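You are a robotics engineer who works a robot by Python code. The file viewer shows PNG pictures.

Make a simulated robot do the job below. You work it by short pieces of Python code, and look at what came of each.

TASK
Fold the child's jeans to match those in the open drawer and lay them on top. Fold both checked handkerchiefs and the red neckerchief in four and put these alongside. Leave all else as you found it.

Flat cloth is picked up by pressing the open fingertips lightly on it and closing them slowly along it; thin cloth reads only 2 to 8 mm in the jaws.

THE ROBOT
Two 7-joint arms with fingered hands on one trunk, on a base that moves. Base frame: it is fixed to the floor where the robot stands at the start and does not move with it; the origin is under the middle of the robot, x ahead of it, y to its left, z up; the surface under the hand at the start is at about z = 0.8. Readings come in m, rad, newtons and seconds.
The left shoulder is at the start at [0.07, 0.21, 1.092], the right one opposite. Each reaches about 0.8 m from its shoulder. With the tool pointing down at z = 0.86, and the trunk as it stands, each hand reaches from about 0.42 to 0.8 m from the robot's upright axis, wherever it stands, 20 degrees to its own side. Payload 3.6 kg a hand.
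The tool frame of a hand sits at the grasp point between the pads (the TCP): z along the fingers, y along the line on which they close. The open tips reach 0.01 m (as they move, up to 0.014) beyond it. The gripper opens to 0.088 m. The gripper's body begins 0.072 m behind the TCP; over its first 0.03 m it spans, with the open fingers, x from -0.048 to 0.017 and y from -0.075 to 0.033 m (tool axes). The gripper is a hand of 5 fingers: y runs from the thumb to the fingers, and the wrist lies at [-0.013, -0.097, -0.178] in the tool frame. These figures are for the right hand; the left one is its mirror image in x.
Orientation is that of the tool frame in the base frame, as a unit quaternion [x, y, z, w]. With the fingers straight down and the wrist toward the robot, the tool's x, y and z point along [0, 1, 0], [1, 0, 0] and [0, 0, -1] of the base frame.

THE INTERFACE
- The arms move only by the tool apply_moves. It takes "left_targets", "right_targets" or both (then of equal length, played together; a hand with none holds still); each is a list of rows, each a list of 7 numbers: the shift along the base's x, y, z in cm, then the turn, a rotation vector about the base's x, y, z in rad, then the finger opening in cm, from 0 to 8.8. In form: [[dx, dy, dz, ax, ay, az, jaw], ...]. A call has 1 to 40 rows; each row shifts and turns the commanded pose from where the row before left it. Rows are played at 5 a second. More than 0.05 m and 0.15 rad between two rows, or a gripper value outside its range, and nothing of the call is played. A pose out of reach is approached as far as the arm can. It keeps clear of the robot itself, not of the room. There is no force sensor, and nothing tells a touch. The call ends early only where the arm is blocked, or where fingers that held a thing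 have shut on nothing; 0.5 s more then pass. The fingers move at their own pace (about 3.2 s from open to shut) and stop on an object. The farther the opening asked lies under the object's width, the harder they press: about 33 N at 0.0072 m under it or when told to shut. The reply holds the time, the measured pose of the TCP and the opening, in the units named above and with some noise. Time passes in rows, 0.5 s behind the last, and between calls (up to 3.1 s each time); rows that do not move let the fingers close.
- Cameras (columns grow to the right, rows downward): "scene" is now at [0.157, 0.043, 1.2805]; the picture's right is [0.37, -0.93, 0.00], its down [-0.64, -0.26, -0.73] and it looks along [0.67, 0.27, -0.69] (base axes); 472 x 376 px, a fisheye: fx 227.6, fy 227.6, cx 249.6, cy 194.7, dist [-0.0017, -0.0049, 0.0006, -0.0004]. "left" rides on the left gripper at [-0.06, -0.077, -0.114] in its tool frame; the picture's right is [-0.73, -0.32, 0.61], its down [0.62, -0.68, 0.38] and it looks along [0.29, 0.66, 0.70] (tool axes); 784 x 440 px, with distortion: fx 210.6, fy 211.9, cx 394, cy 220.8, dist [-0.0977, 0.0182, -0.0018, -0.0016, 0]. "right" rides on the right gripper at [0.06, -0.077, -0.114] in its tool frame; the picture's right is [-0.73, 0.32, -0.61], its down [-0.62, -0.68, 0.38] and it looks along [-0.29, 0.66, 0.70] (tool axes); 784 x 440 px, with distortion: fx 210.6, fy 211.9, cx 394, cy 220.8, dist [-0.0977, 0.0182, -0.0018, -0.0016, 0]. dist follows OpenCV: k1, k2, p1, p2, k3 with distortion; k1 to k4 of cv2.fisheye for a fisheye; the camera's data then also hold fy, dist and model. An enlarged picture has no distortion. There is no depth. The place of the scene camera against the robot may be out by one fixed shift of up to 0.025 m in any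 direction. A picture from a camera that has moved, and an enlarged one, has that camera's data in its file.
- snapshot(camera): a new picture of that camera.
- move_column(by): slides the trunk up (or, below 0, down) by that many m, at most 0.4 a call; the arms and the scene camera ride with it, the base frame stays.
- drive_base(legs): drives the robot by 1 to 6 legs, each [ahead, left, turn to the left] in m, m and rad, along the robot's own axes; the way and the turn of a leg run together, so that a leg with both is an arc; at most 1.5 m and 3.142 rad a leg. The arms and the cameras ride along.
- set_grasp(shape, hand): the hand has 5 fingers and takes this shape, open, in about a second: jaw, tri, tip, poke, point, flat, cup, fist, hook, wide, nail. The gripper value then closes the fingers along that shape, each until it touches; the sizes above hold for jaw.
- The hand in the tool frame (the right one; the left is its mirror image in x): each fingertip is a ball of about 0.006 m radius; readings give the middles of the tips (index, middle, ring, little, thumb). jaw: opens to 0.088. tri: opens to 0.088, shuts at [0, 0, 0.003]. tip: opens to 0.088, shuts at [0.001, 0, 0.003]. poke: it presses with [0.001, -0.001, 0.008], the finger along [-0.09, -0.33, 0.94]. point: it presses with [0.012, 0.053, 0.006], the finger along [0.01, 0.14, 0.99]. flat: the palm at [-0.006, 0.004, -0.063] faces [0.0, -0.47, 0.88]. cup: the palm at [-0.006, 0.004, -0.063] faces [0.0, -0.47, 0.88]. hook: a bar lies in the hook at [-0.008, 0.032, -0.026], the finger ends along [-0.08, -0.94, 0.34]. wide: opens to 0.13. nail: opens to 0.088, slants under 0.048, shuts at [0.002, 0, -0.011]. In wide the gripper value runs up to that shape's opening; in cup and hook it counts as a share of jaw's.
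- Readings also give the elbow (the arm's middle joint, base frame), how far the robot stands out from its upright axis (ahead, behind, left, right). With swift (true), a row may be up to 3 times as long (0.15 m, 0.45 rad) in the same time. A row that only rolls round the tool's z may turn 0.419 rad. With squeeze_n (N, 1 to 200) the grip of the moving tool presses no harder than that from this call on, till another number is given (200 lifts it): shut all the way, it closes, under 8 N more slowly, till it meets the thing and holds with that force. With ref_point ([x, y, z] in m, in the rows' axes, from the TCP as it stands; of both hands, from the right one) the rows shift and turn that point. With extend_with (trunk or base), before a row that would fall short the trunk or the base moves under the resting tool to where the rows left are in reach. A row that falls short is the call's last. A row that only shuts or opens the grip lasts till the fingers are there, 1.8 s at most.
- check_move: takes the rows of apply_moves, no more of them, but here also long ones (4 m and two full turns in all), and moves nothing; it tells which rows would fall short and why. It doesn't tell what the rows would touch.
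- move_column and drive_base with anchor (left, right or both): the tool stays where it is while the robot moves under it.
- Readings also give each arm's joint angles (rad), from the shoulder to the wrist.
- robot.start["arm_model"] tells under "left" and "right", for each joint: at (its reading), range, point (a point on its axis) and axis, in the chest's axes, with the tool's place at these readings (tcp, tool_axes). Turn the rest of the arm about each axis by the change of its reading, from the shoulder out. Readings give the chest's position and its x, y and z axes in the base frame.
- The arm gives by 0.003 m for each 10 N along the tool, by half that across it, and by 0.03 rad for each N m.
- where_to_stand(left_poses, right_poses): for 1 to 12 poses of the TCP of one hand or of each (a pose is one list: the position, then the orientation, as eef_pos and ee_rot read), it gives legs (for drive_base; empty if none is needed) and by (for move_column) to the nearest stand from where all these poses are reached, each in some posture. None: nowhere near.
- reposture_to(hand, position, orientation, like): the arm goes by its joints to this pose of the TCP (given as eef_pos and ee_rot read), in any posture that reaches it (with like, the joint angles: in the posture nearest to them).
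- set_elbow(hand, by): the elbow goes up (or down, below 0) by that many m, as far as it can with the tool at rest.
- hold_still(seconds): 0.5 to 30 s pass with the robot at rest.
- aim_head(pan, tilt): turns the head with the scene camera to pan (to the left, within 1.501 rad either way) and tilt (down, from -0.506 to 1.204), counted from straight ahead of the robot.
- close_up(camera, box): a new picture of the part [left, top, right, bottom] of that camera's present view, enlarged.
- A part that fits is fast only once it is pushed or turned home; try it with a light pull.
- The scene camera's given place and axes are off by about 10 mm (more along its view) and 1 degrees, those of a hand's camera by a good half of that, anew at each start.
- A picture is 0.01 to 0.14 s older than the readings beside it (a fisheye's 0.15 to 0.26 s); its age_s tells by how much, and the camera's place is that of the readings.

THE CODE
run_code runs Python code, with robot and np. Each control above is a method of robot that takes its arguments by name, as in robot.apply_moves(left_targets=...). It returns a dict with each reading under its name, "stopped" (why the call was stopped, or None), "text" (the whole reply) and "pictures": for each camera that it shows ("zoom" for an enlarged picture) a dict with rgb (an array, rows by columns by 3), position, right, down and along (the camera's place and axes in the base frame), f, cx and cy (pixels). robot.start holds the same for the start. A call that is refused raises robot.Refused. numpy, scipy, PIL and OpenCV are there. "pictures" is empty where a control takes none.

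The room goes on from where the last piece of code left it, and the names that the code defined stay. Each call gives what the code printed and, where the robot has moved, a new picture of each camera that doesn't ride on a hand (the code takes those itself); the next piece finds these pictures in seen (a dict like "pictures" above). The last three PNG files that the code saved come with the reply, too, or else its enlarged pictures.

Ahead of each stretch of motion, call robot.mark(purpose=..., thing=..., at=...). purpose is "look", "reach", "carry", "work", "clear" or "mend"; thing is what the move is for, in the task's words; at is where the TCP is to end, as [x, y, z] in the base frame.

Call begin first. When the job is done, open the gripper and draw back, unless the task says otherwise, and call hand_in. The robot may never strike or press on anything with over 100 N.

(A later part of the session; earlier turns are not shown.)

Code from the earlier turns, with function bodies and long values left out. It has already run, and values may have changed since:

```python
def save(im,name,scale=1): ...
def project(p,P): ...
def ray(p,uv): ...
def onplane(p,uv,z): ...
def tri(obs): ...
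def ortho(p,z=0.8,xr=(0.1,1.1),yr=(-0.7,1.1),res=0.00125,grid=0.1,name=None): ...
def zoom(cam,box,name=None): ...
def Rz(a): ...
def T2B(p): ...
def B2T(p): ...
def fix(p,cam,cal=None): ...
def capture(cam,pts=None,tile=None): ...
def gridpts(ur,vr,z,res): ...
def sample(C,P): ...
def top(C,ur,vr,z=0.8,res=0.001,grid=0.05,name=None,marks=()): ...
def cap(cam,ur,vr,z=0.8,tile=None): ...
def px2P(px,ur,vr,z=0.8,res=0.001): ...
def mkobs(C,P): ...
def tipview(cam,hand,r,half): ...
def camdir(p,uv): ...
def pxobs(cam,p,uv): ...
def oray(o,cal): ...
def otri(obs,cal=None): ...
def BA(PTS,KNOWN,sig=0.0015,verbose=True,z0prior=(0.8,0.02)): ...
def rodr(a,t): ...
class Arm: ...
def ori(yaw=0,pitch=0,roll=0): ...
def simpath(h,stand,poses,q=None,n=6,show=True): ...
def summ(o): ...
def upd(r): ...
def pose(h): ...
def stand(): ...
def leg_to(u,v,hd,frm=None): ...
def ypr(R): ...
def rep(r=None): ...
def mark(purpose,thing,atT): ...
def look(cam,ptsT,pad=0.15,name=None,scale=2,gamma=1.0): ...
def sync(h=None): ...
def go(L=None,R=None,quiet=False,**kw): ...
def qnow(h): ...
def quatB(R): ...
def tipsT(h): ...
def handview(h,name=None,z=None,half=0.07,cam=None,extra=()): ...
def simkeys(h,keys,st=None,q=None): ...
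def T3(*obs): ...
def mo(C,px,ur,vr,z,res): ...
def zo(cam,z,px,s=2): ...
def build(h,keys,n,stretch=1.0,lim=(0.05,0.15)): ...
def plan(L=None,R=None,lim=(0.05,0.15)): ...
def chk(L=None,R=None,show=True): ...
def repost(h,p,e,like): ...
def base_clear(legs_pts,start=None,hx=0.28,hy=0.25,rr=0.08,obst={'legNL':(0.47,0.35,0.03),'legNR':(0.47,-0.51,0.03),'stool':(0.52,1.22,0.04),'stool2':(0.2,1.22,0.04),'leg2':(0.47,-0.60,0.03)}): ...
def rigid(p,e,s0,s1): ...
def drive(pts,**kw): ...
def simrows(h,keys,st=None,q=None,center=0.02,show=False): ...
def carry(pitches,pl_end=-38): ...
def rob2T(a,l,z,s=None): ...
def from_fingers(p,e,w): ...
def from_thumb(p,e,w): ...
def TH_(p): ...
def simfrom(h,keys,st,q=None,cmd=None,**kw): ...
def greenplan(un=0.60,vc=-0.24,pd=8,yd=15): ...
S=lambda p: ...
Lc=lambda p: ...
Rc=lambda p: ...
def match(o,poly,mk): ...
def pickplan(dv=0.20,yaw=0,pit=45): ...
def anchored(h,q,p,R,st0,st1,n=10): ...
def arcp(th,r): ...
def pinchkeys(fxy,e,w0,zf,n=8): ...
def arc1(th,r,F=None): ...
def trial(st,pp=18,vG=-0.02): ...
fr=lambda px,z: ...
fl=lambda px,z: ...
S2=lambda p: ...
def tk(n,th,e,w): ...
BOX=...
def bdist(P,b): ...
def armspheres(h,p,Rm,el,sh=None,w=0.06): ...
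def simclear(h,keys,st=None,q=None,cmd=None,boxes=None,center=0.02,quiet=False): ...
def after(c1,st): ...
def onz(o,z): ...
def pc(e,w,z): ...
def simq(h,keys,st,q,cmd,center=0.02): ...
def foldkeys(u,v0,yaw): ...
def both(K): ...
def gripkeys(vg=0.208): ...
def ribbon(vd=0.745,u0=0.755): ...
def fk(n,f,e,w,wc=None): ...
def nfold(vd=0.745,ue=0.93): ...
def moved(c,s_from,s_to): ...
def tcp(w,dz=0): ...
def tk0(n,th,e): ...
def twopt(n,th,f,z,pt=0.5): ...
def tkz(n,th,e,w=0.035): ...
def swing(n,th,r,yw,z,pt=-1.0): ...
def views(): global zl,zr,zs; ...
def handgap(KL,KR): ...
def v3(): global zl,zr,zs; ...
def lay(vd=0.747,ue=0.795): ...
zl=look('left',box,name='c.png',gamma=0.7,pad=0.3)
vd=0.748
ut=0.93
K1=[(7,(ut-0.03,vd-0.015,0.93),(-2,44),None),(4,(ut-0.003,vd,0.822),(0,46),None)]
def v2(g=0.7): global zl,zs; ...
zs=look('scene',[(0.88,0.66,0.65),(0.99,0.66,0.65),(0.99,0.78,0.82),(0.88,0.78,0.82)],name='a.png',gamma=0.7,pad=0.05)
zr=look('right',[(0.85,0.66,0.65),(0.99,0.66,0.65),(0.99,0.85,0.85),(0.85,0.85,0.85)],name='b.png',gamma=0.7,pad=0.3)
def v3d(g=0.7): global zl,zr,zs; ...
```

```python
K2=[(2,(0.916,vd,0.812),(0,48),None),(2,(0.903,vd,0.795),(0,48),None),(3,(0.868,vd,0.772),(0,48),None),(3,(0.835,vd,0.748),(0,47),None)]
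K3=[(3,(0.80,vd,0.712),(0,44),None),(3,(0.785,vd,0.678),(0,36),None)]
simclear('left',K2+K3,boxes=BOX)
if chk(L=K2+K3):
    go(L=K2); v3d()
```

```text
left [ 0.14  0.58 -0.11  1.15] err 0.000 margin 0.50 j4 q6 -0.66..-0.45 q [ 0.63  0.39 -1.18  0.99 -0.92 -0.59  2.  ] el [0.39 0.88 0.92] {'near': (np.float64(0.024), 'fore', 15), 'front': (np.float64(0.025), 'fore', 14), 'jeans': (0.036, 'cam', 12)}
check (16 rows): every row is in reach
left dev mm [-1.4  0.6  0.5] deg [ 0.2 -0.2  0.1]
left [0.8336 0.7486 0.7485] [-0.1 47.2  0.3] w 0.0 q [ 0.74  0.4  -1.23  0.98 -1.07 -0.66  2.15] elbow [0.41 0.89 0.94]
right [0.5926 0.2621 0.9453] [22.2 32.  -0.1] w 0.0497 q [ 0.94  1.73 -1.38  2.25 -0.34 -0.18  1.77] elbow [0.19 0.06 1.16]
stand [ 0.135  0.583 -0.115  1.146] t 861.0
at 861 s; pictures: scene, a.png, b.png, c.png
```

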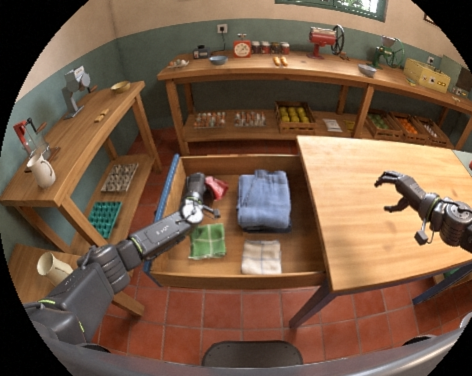

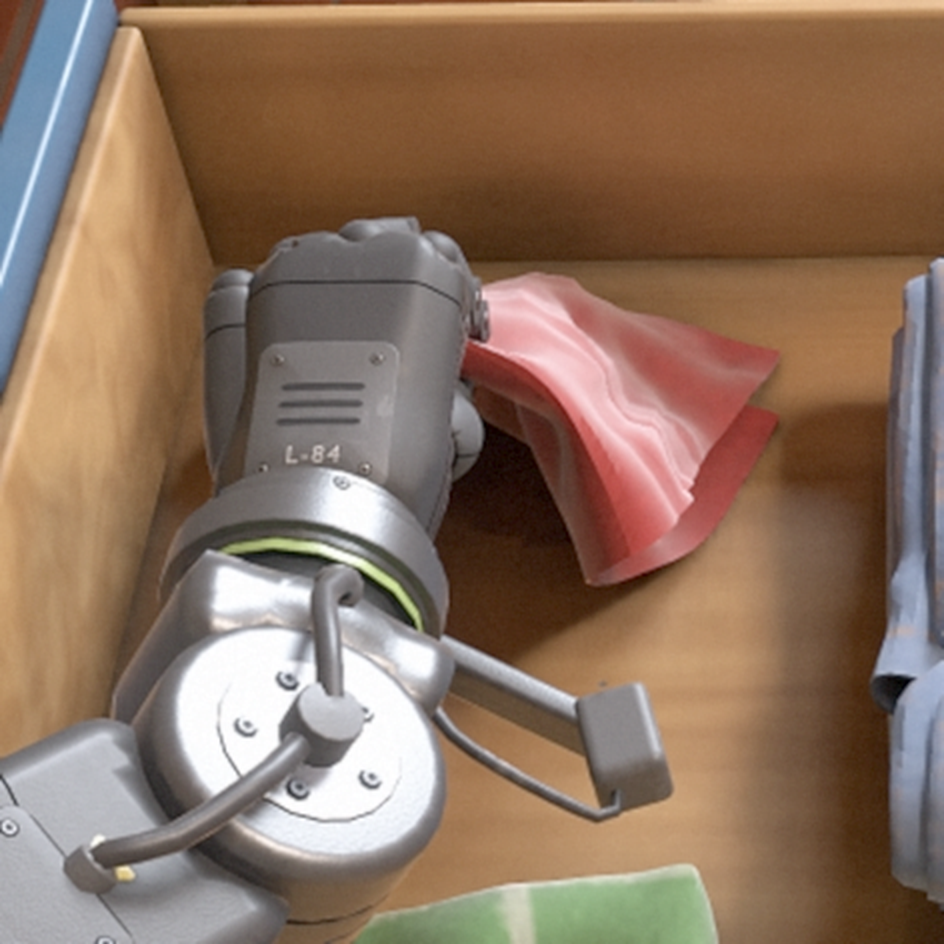

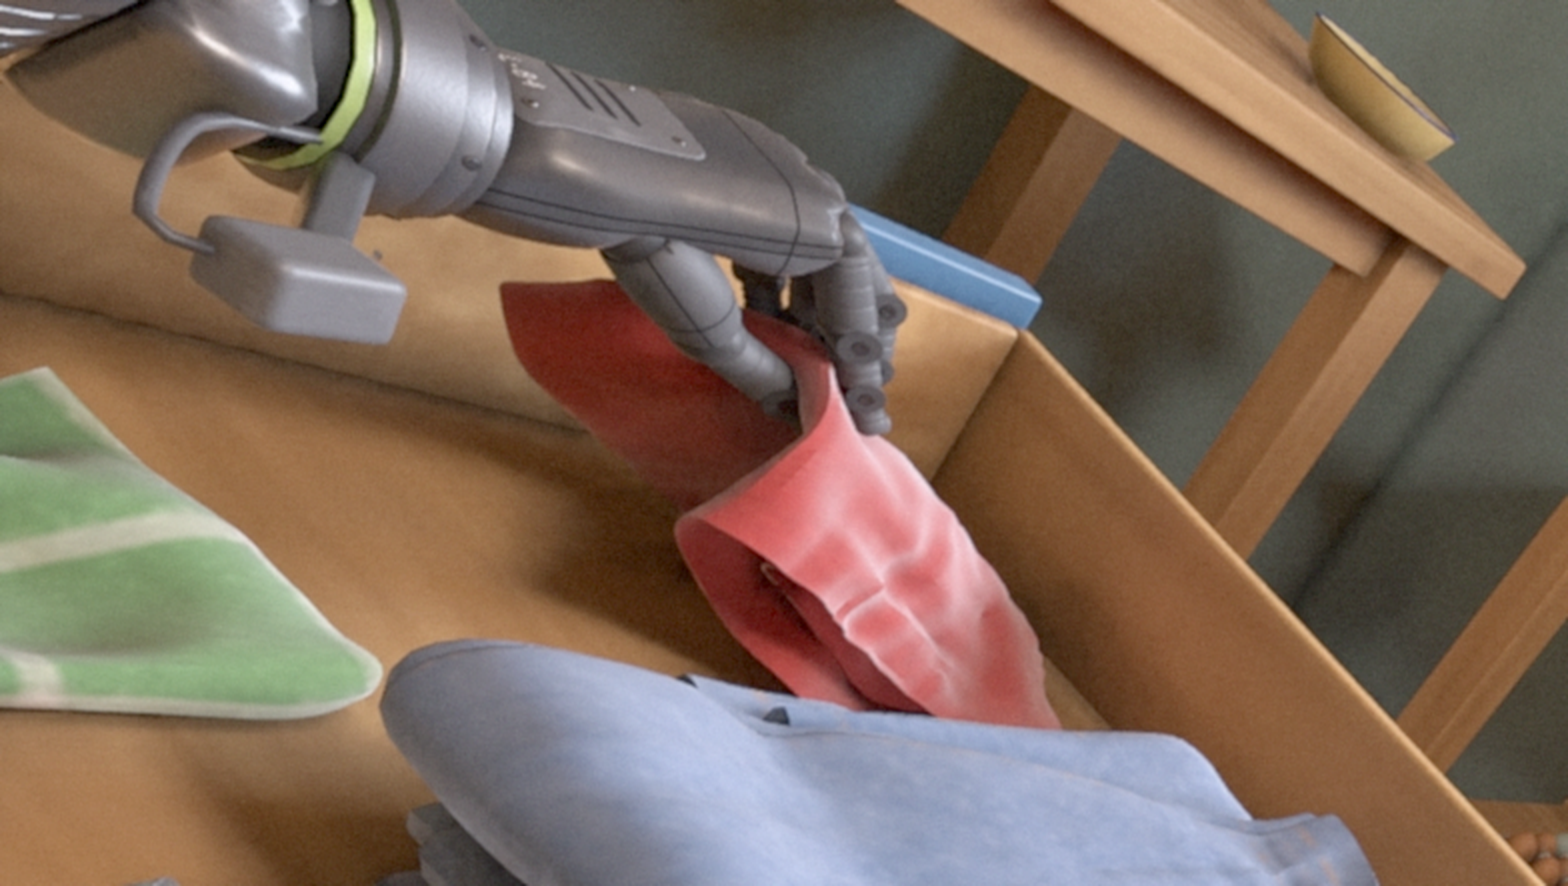

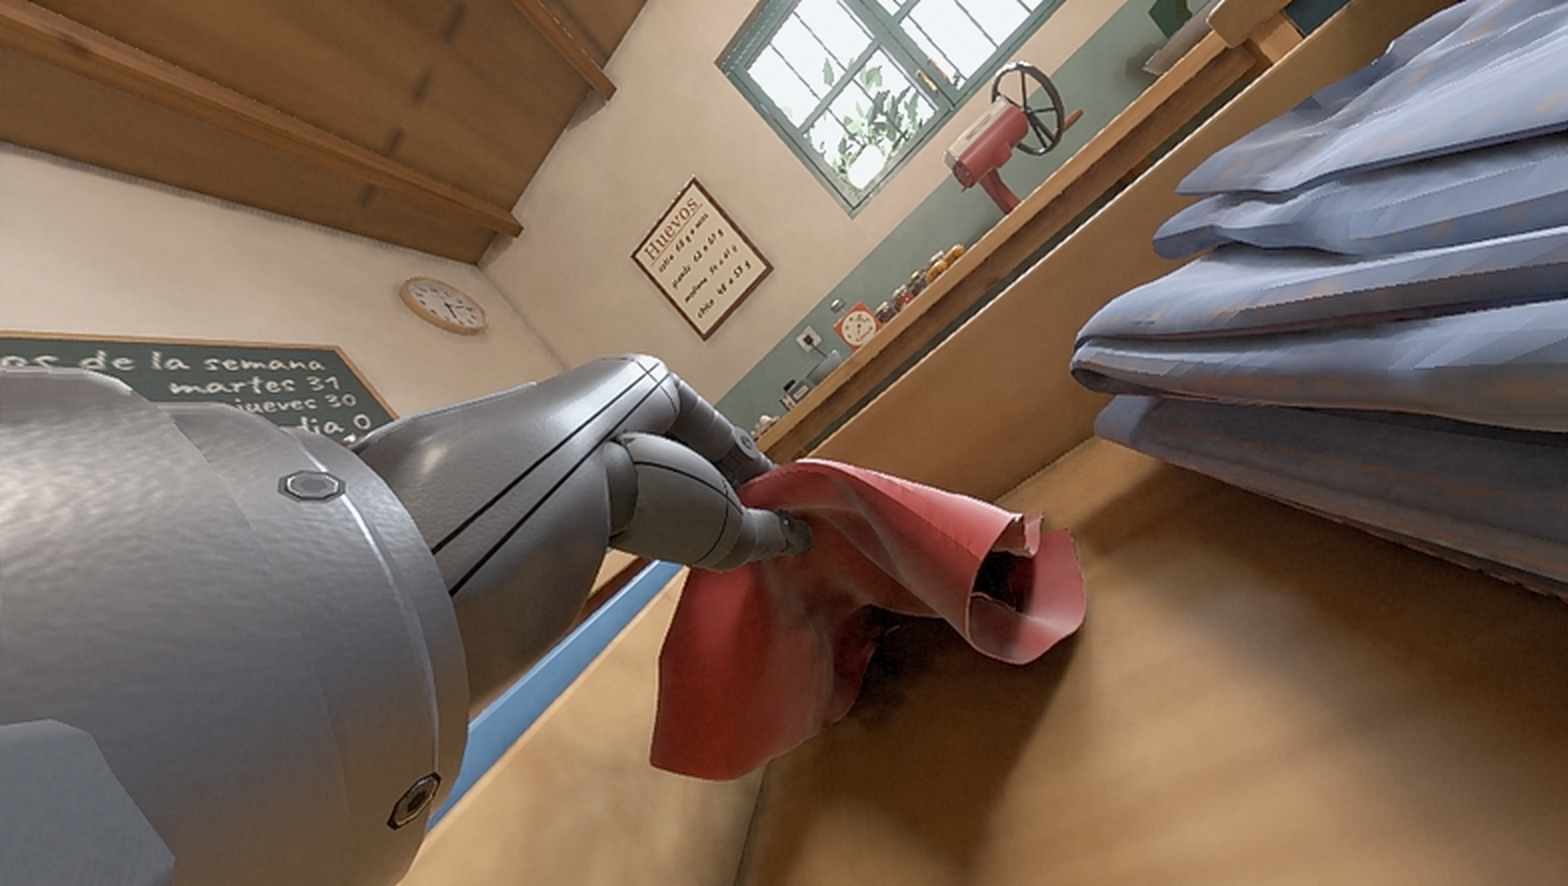

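```python
print('B',onz(S((780,352)),0.655),'D',onz(S((779,419)),0.648),onz(Lc((1071,529)),0.648))
print('foldR',T3(S((590,583)),Lc((968,630)),Rc((677,530))))
print('foldL',T3(Lc((652,765)),Rc((500,285))))
for px in [(740,779),(810,735),(845,712),(872,650),(900,628)]: print(px,onz(Lc(px),0.648))
print('far top',onz(S((540,273)),0.68),onz(S((540,273)),0.665))
zl=look('left',[(0.80,0.70,0.65),(0.96,0.70,0.65),(0.96,0.84,0.65),(0.80,0.84,0.65),(0.80,0.8,0.72)],name='c.png',gamma=0.45,pad=0.05)
```

```text
B [0.92  0.669 0.655] D [0.897 0.669 0.648] [0.897 0.668 0.648]
foldR (array([0.78, 0.71, 0.71]), array([0.8, 0.3, 0.6]))
foldL (array([0.781, 0.811, 0.722]), array([0.3, 0.3]))
(740, 779) [0.857 0.879 0.648]
(810, 735) [0.86  0.829 0.648]
(845, 712) [0.863 0.806 0.648]
(872, 650) [0.896 0.789 0.648]
(900, 628) [0.9   0.769 0.648]
far top [0.932 0.744 0.68 ] [0.947 0.748 0.665]
at 861 s; pictures: c.png
```

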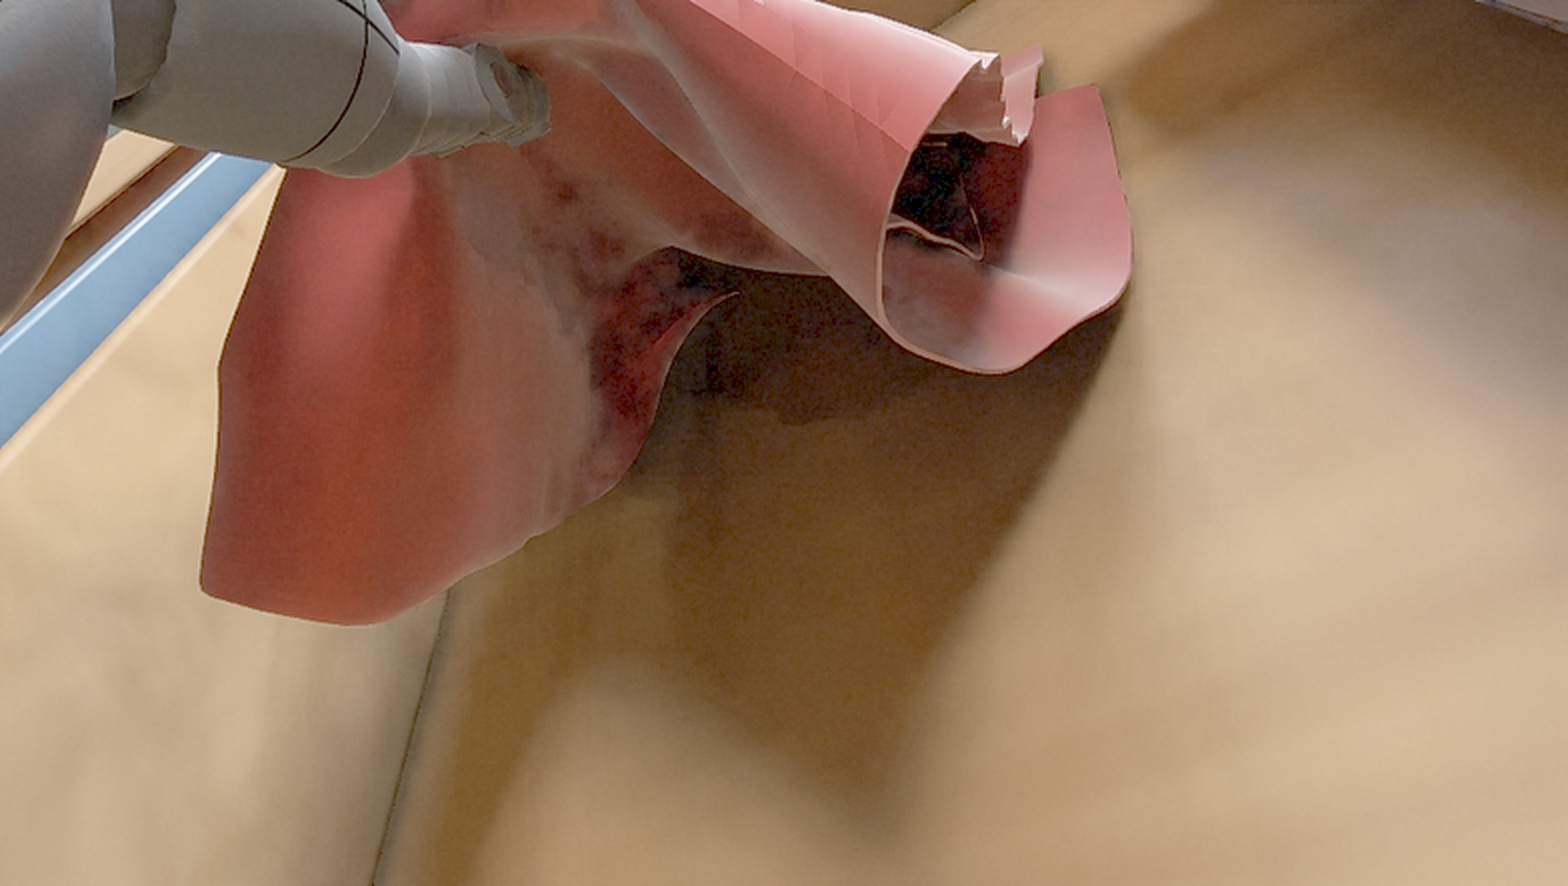

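```python
K=[(2,(0.842,0.746,0.776),(0,47),None),(3,(0.842,0.718,0.778),(0,47),None)]
simclear('left',K,boxes=BOX)
if chk(L=K):
    go(L=K); v3d()
    zl=look('left',[(0.80,0.66,0.65),(0.96,0.66,0.65),(0.96,0.84,0.65),(0.80,0.84,0.65),(0.80,0.78,0.74)],name='c.png',gamma=0.45,pad=0.05)
```

```text
left [ 0.14  0.58 -0.11  1.15] err 0.000 margin 0.74 j6 q6 -0.67..-0.64 q [ 0.77  0.36 -1.2   1.03 -0.93 -0.67  1.99] el [0.42 0.87 0.94] {'near': (np.float64(0.077), 'fore', 0), 'front': (np.float64(0.054), 'fore', 0), 'jeans': (0.056, 'cam', 0)}
check (5 rows): every row is in reach
left dev mm [-0.9  0.2  0. ] deg [ 0.2 -0.2  0.1]
left [0.8411 0.7182 0.778 ] [-0.1 47.2  0.3] w 0.0 q [ 0.76  0.37 -1.19  1.06 -0.93 -0.68  1.96] elbow [0.42 0.88 0.94]
right [0.5926 0.262  0.9453] [22.2 32.  -0.1] w 0.0497 q [ 0.94  1.73 -1.38  2.25 -0.34 -0.18  1.77] elbow [0.19 0.06 1.16]
stand [ 0.135  0.583 -0.115  1.146] t 862.5
at 863 s; pictures: scene, a.png, b.png, c.png
```

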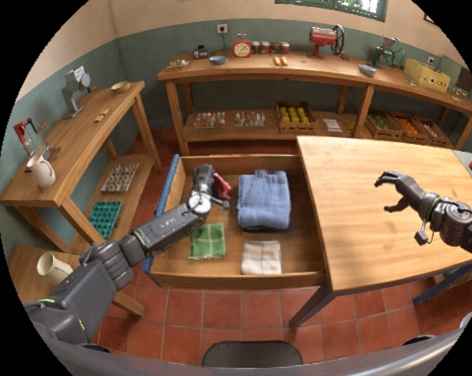

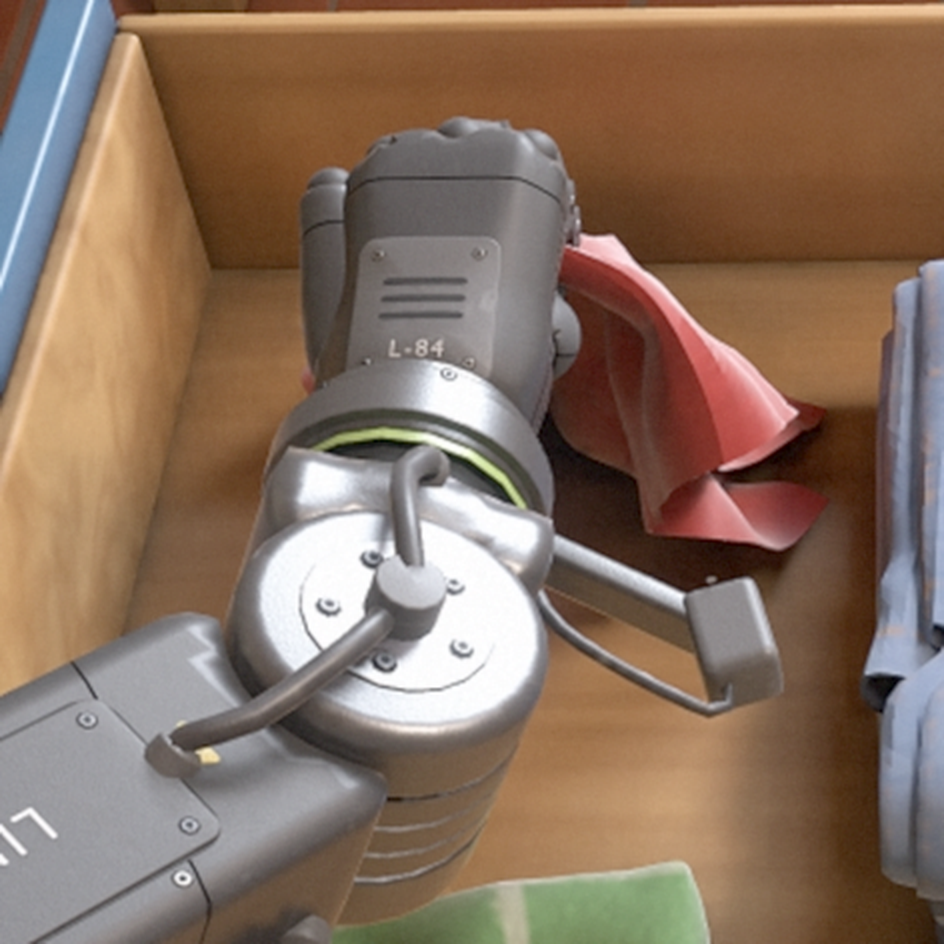

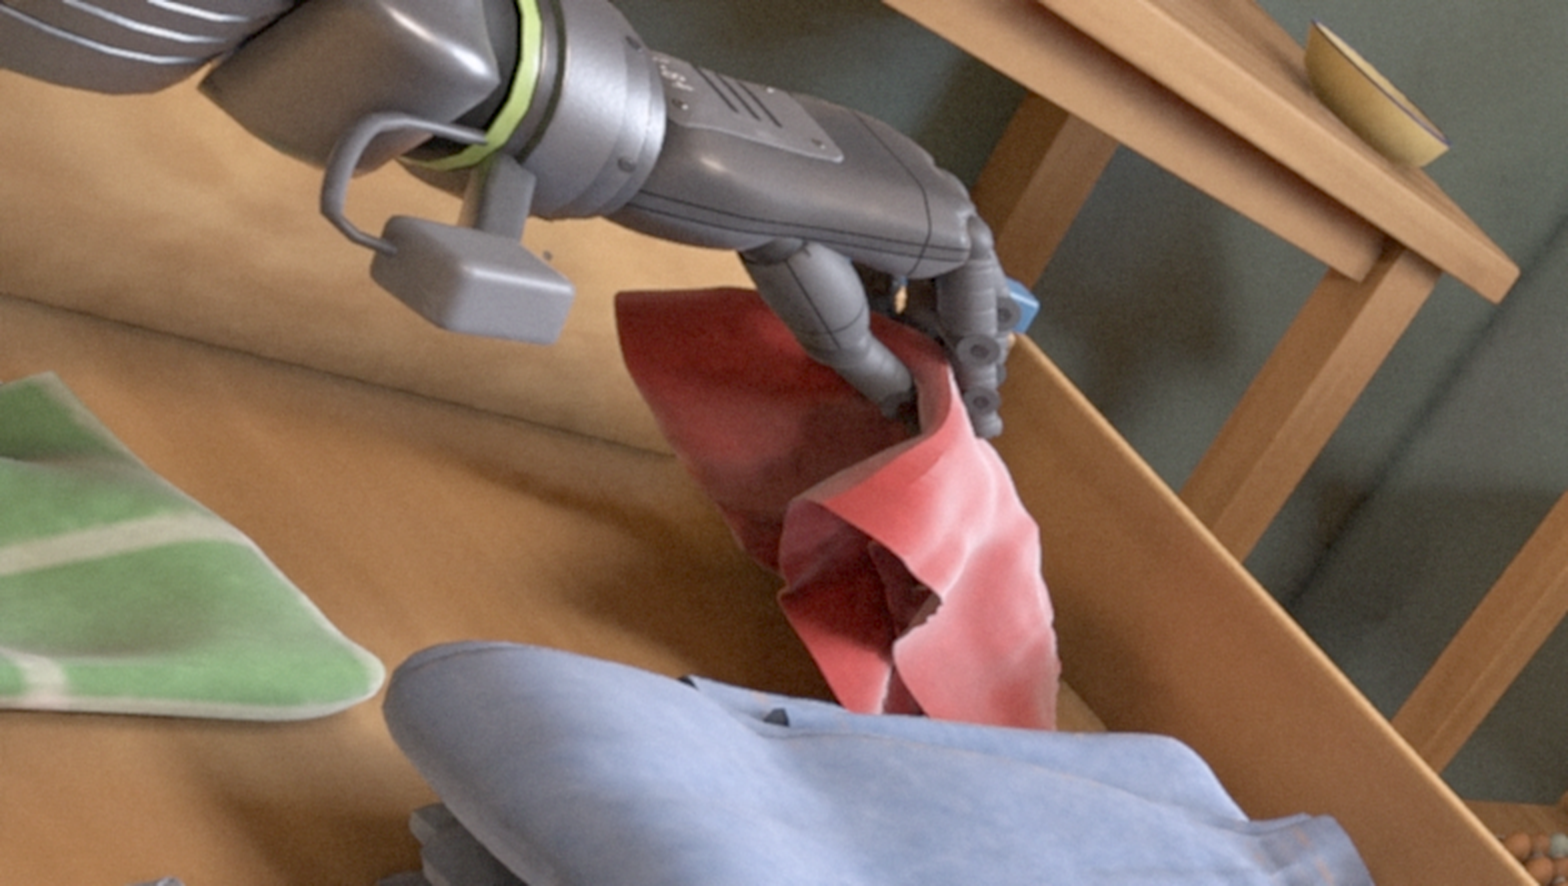

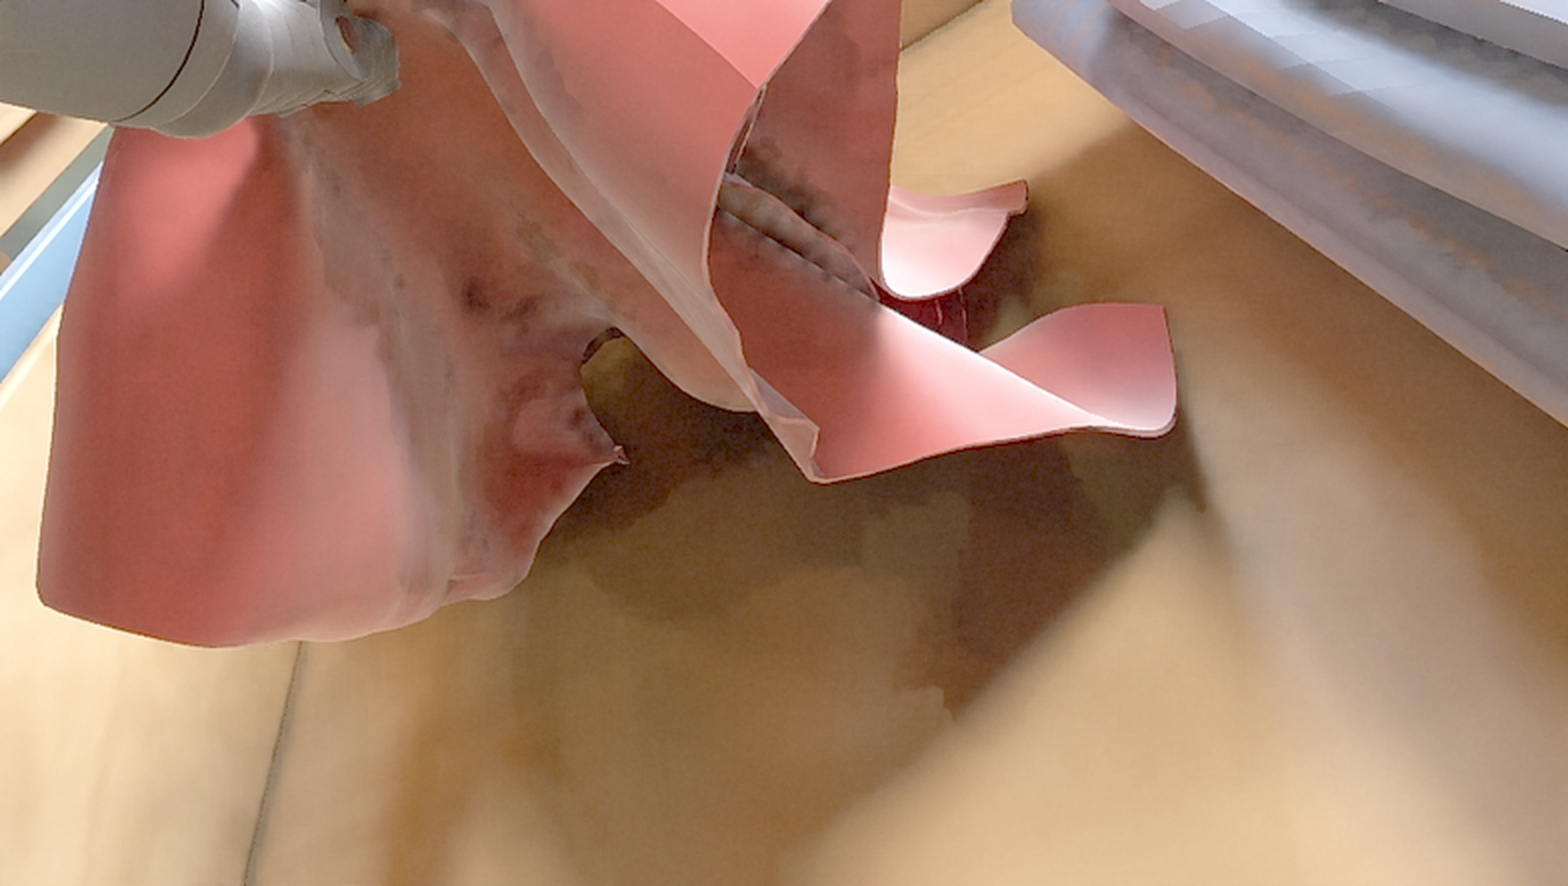

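```python
print('tip',onz(Lc((625,457)),0.648))
K=[(3,(0.865,0.742,0.815),(0,48),None),(3,(0.895,0.772,0.826),(0,50),None)]
simclear('left',K,boxes=BOX)
if chk(L=K):
    mark('mend','red neckerchief',(0.785,0.745,0.678))
    go(L=K); v3d()
    zl=look('left',[(0.84,0.68,0.65),(0.96,0.68,0.65),(0.96,0.86,0.65),(0.84,0.86,0.65),(0.84,0.80,0.80)],name='c.png',gamma=0.45,pad=0.05)
```

```text
tip [0.886 0.756 0.648]
left [ 0.14  0.58 -0.11  1.15] err 0.000 margin 0.76 j6 q6 -0.65..-0.50 q [ 0.88  0.37 -1.15  0.86 -1.06 -0.5   2.14] el [0.44 0.88 0.97] {'front': (0.074, 'wrist', 5), 'jeans': (0.068, 'cam', 0)}
check (6 rows): every row is in reach
left dev mm [-1.3  0.3 -0.4] deg [-0.1  0.3 -0.1]
left [0.8937 0.7723 0.8256] [-0.  49.7 -0.1] w 0.0 q [ 0.88  0.4  -1.17  0.91 -1.   -0.52  2.1 ] elbow [0.44 0.89 0.97]
right [0.5926 0.2622 0.9454] [22.3 32.1 -0.1] w 0.0497 q [ 0.94  1.73 -1.38  2.25 -0.34 -0.18  1.77] elbow [0.19 0.06 1.16]
stand [ 0.135  0.583 -0.115  1.146] t 864.5
at 865 s; pictures: scene, a.png, b.png, c.png
```

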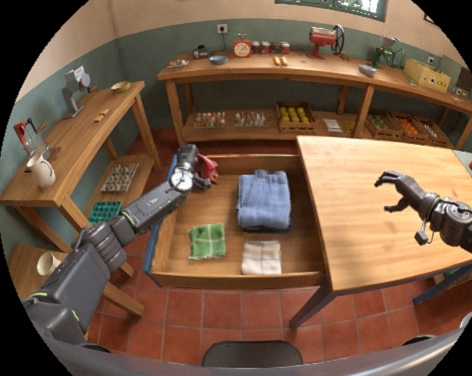

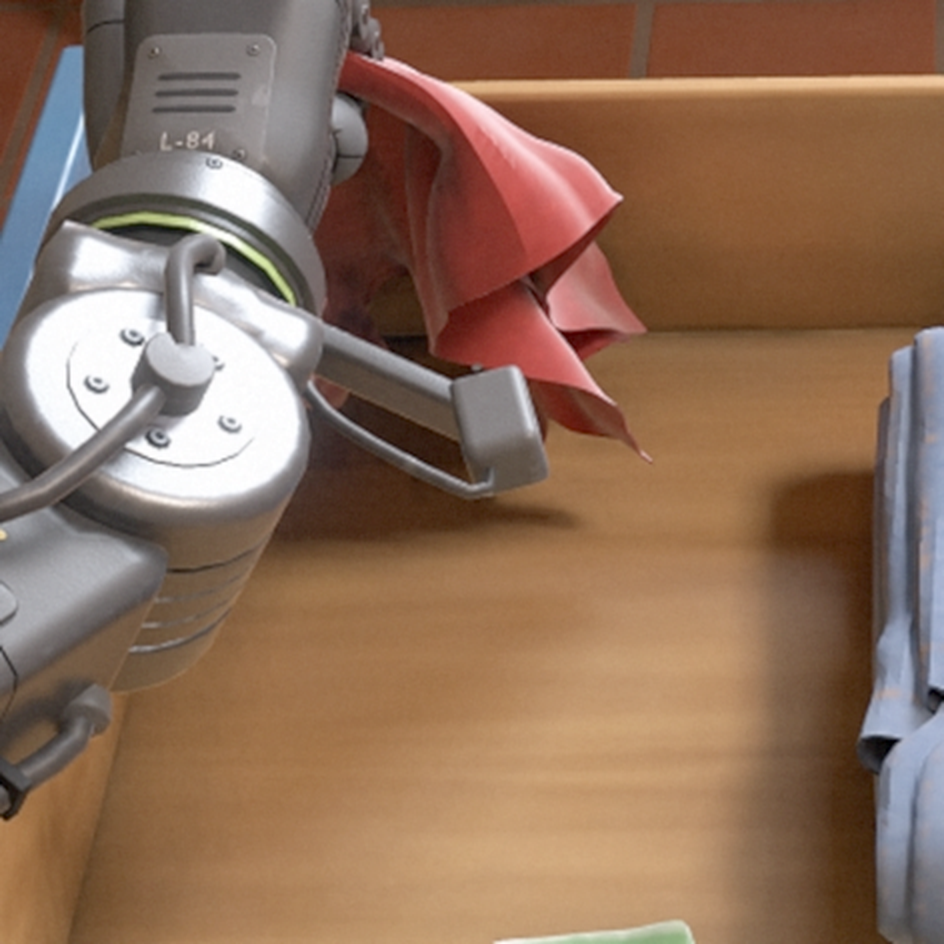

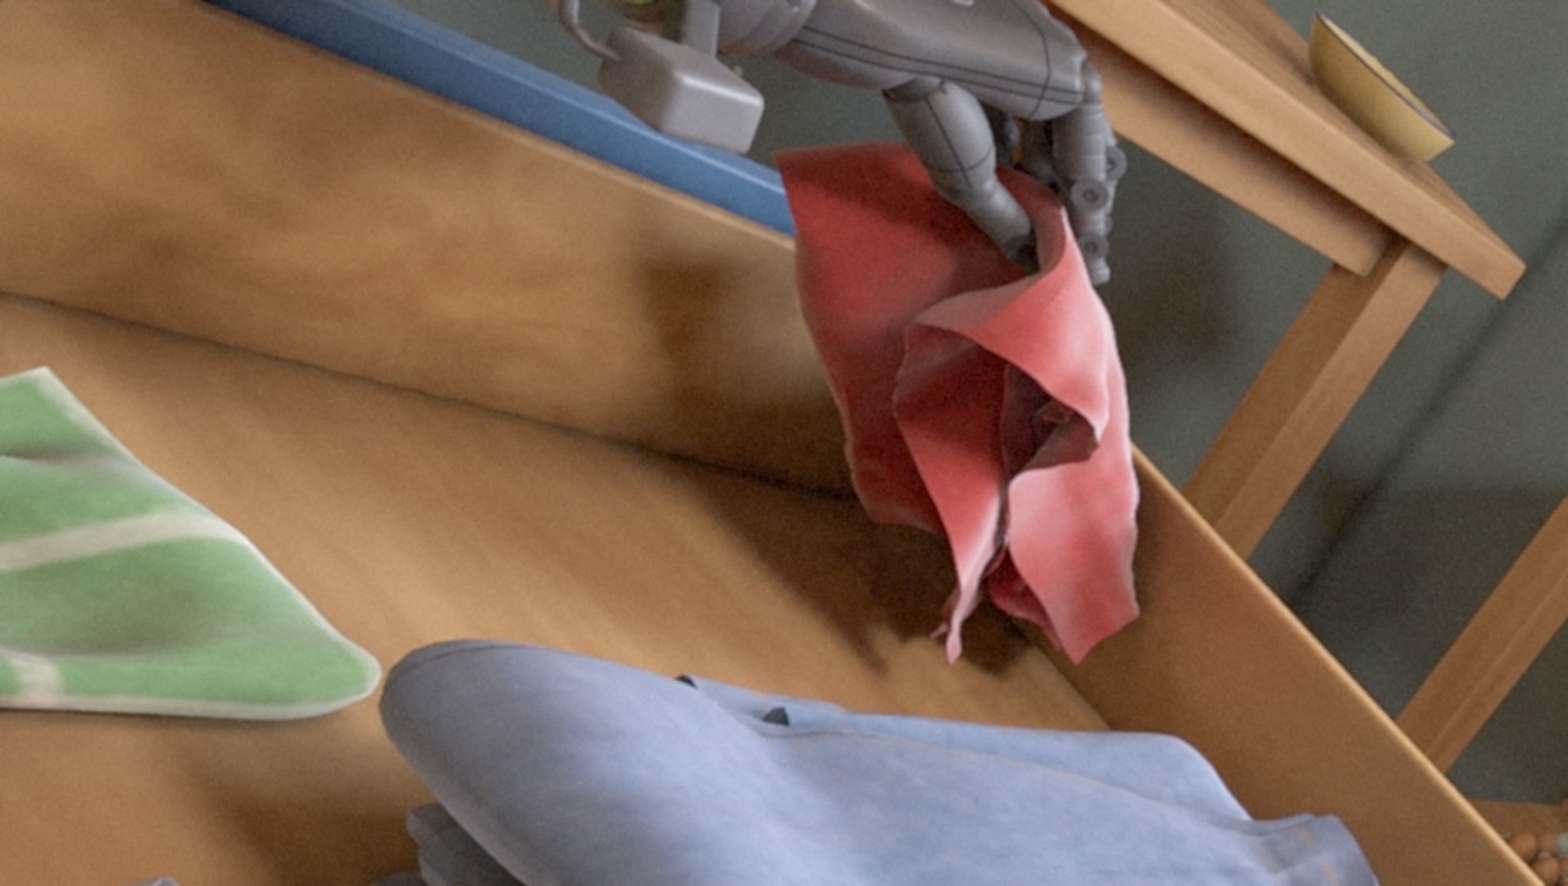

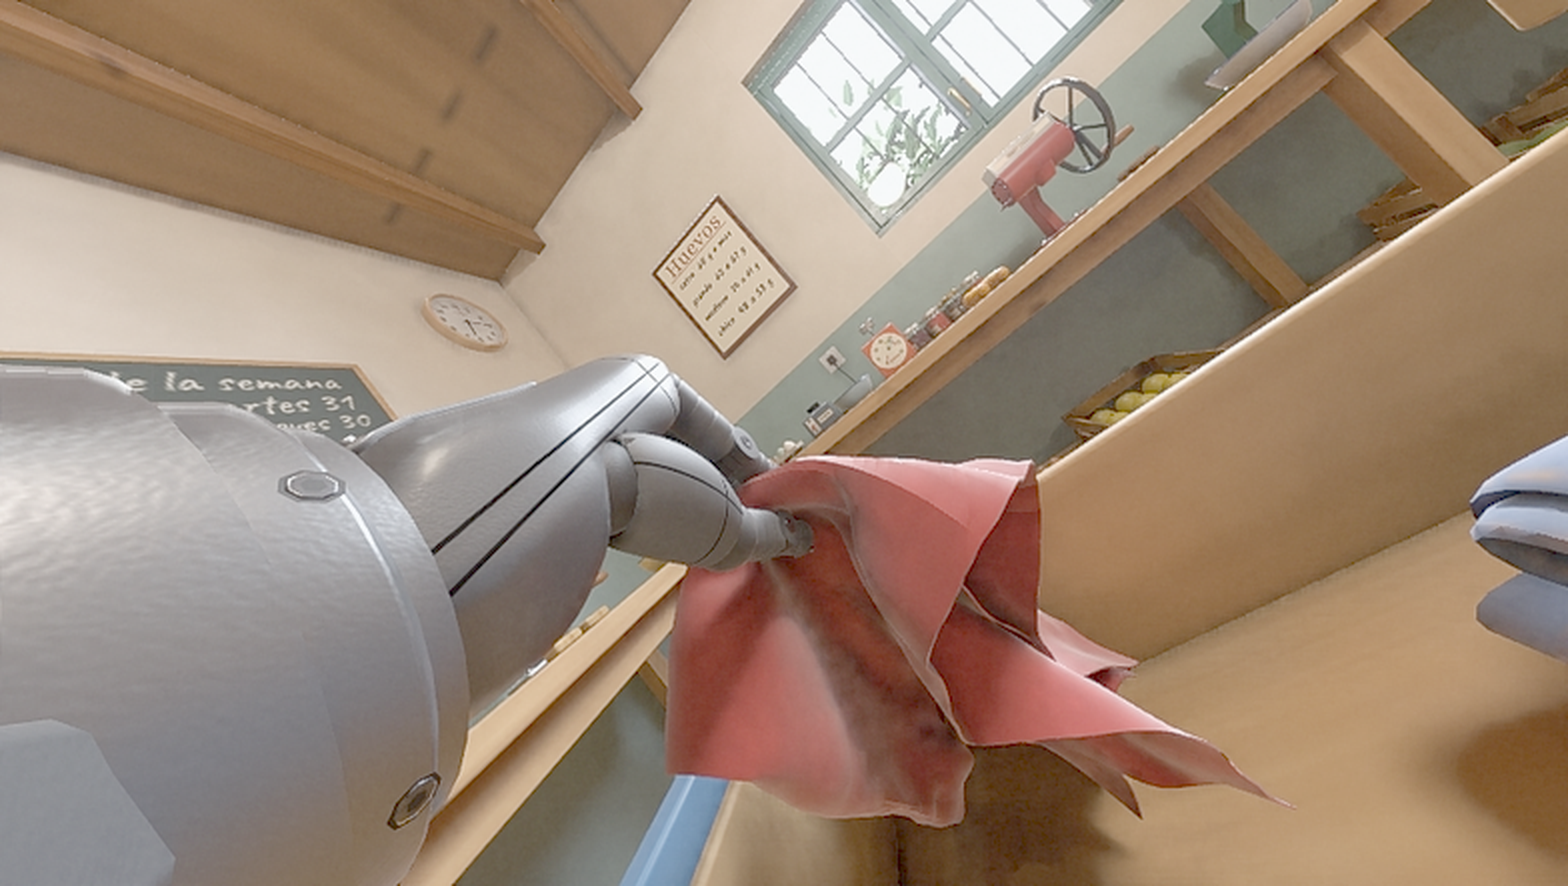

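```python
print('D',T3(S((652,463)),Lc((1296,807)),Rc((953,662))),'A',T3(Lc((1141,819)),Rc((932,636))),'B',T3(S((646,332)),Lc((1138,662)),Rc((1078,664))))
print('foldL',T3(Lc((669,770)),Rc((776,154))))
for px in [(755,781),(810,813),(880,813),(930,826),(963,820),(972,760)]:
    print(px,match(Lc(px),[(776,154),(800,300),(845,420),(855,490),(878,522),(945,535)],Rc), match(Lc(px),[(310,380),(335,410),(350,392),(360,330),(385,280),(410,265)],S))
zl=look('left',[(0.86,0.78,0.66),(0.95,0.78,0.66),(0.95,0.85,0.66),(0.86,0.85,0.66),(0.88,0.80,0.74)],name='c.png',gamma=0.45,pad=0.05)
zs=look('scene',[(0.86,0.74,0.65),(0.95,0.74,0.65),(0.95,0.85,0.66),(0.86,0.85,0.66),(0.88,0.80,0.74)],name='a.png',gamma=0.45,pad=0.05)
zr=look('right',[(0.86,0.74,0.65),(0.97,0.74,0.65),(0.97,0.85,0.66),(0.86,0.85,0.66),(0.88,0.80,0.76)],name='b.png',gamma=0.5,pad=0.05)
```

```text
D (array([0.877, 0.703, 0.68 ]), array([1.2, 1.2, 0.1])) A (array([0.9  , 0.743, 0.662]), array([1., 1.])) B (array([0.931, 0.708, 0.685]), array([0.9, 0.7, 0.2]))
foldL (array([0.817, 0.796, 0.806]), array([0., 0.]))
(755, 781) (array([0.799, 0.761, 0.808]), array([0.1, 0.1])) (array([0.797, 0.758, 0.81 ]), array([0., 0.]))
(810, 813) (array([0.843, 0.8  , 0.763]), array([0., 0.])) (array([0.806, 0.763, 0.795]), array([0.1, 0.1]))
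(880, 813) (array([0.881, 0.813, 0.718]), array([0., 0.])) (array([0.83 , 0.772, 0.767]), array([0.4, 0.4]))
(930, 826) (array([0.796, 0.741, 0.797]), array([0., 0.])) (array([0.862, 0.787, 0.726]), array([0., 0.]))
(963, 820) (array([0.856, 0.773, 0.731]), array([0., 0.])) (array([0.918, 0.81 , 0.664]), array([0.1, 0.1]))
(972, 760) (array([0.768, 0.718, 0.828]), array([0.1, 0.1])) (array([0.997, 0.825, 0.613]), array([0., 0.]))
at 865 s; pictures: c.png, a.png, b.png
```

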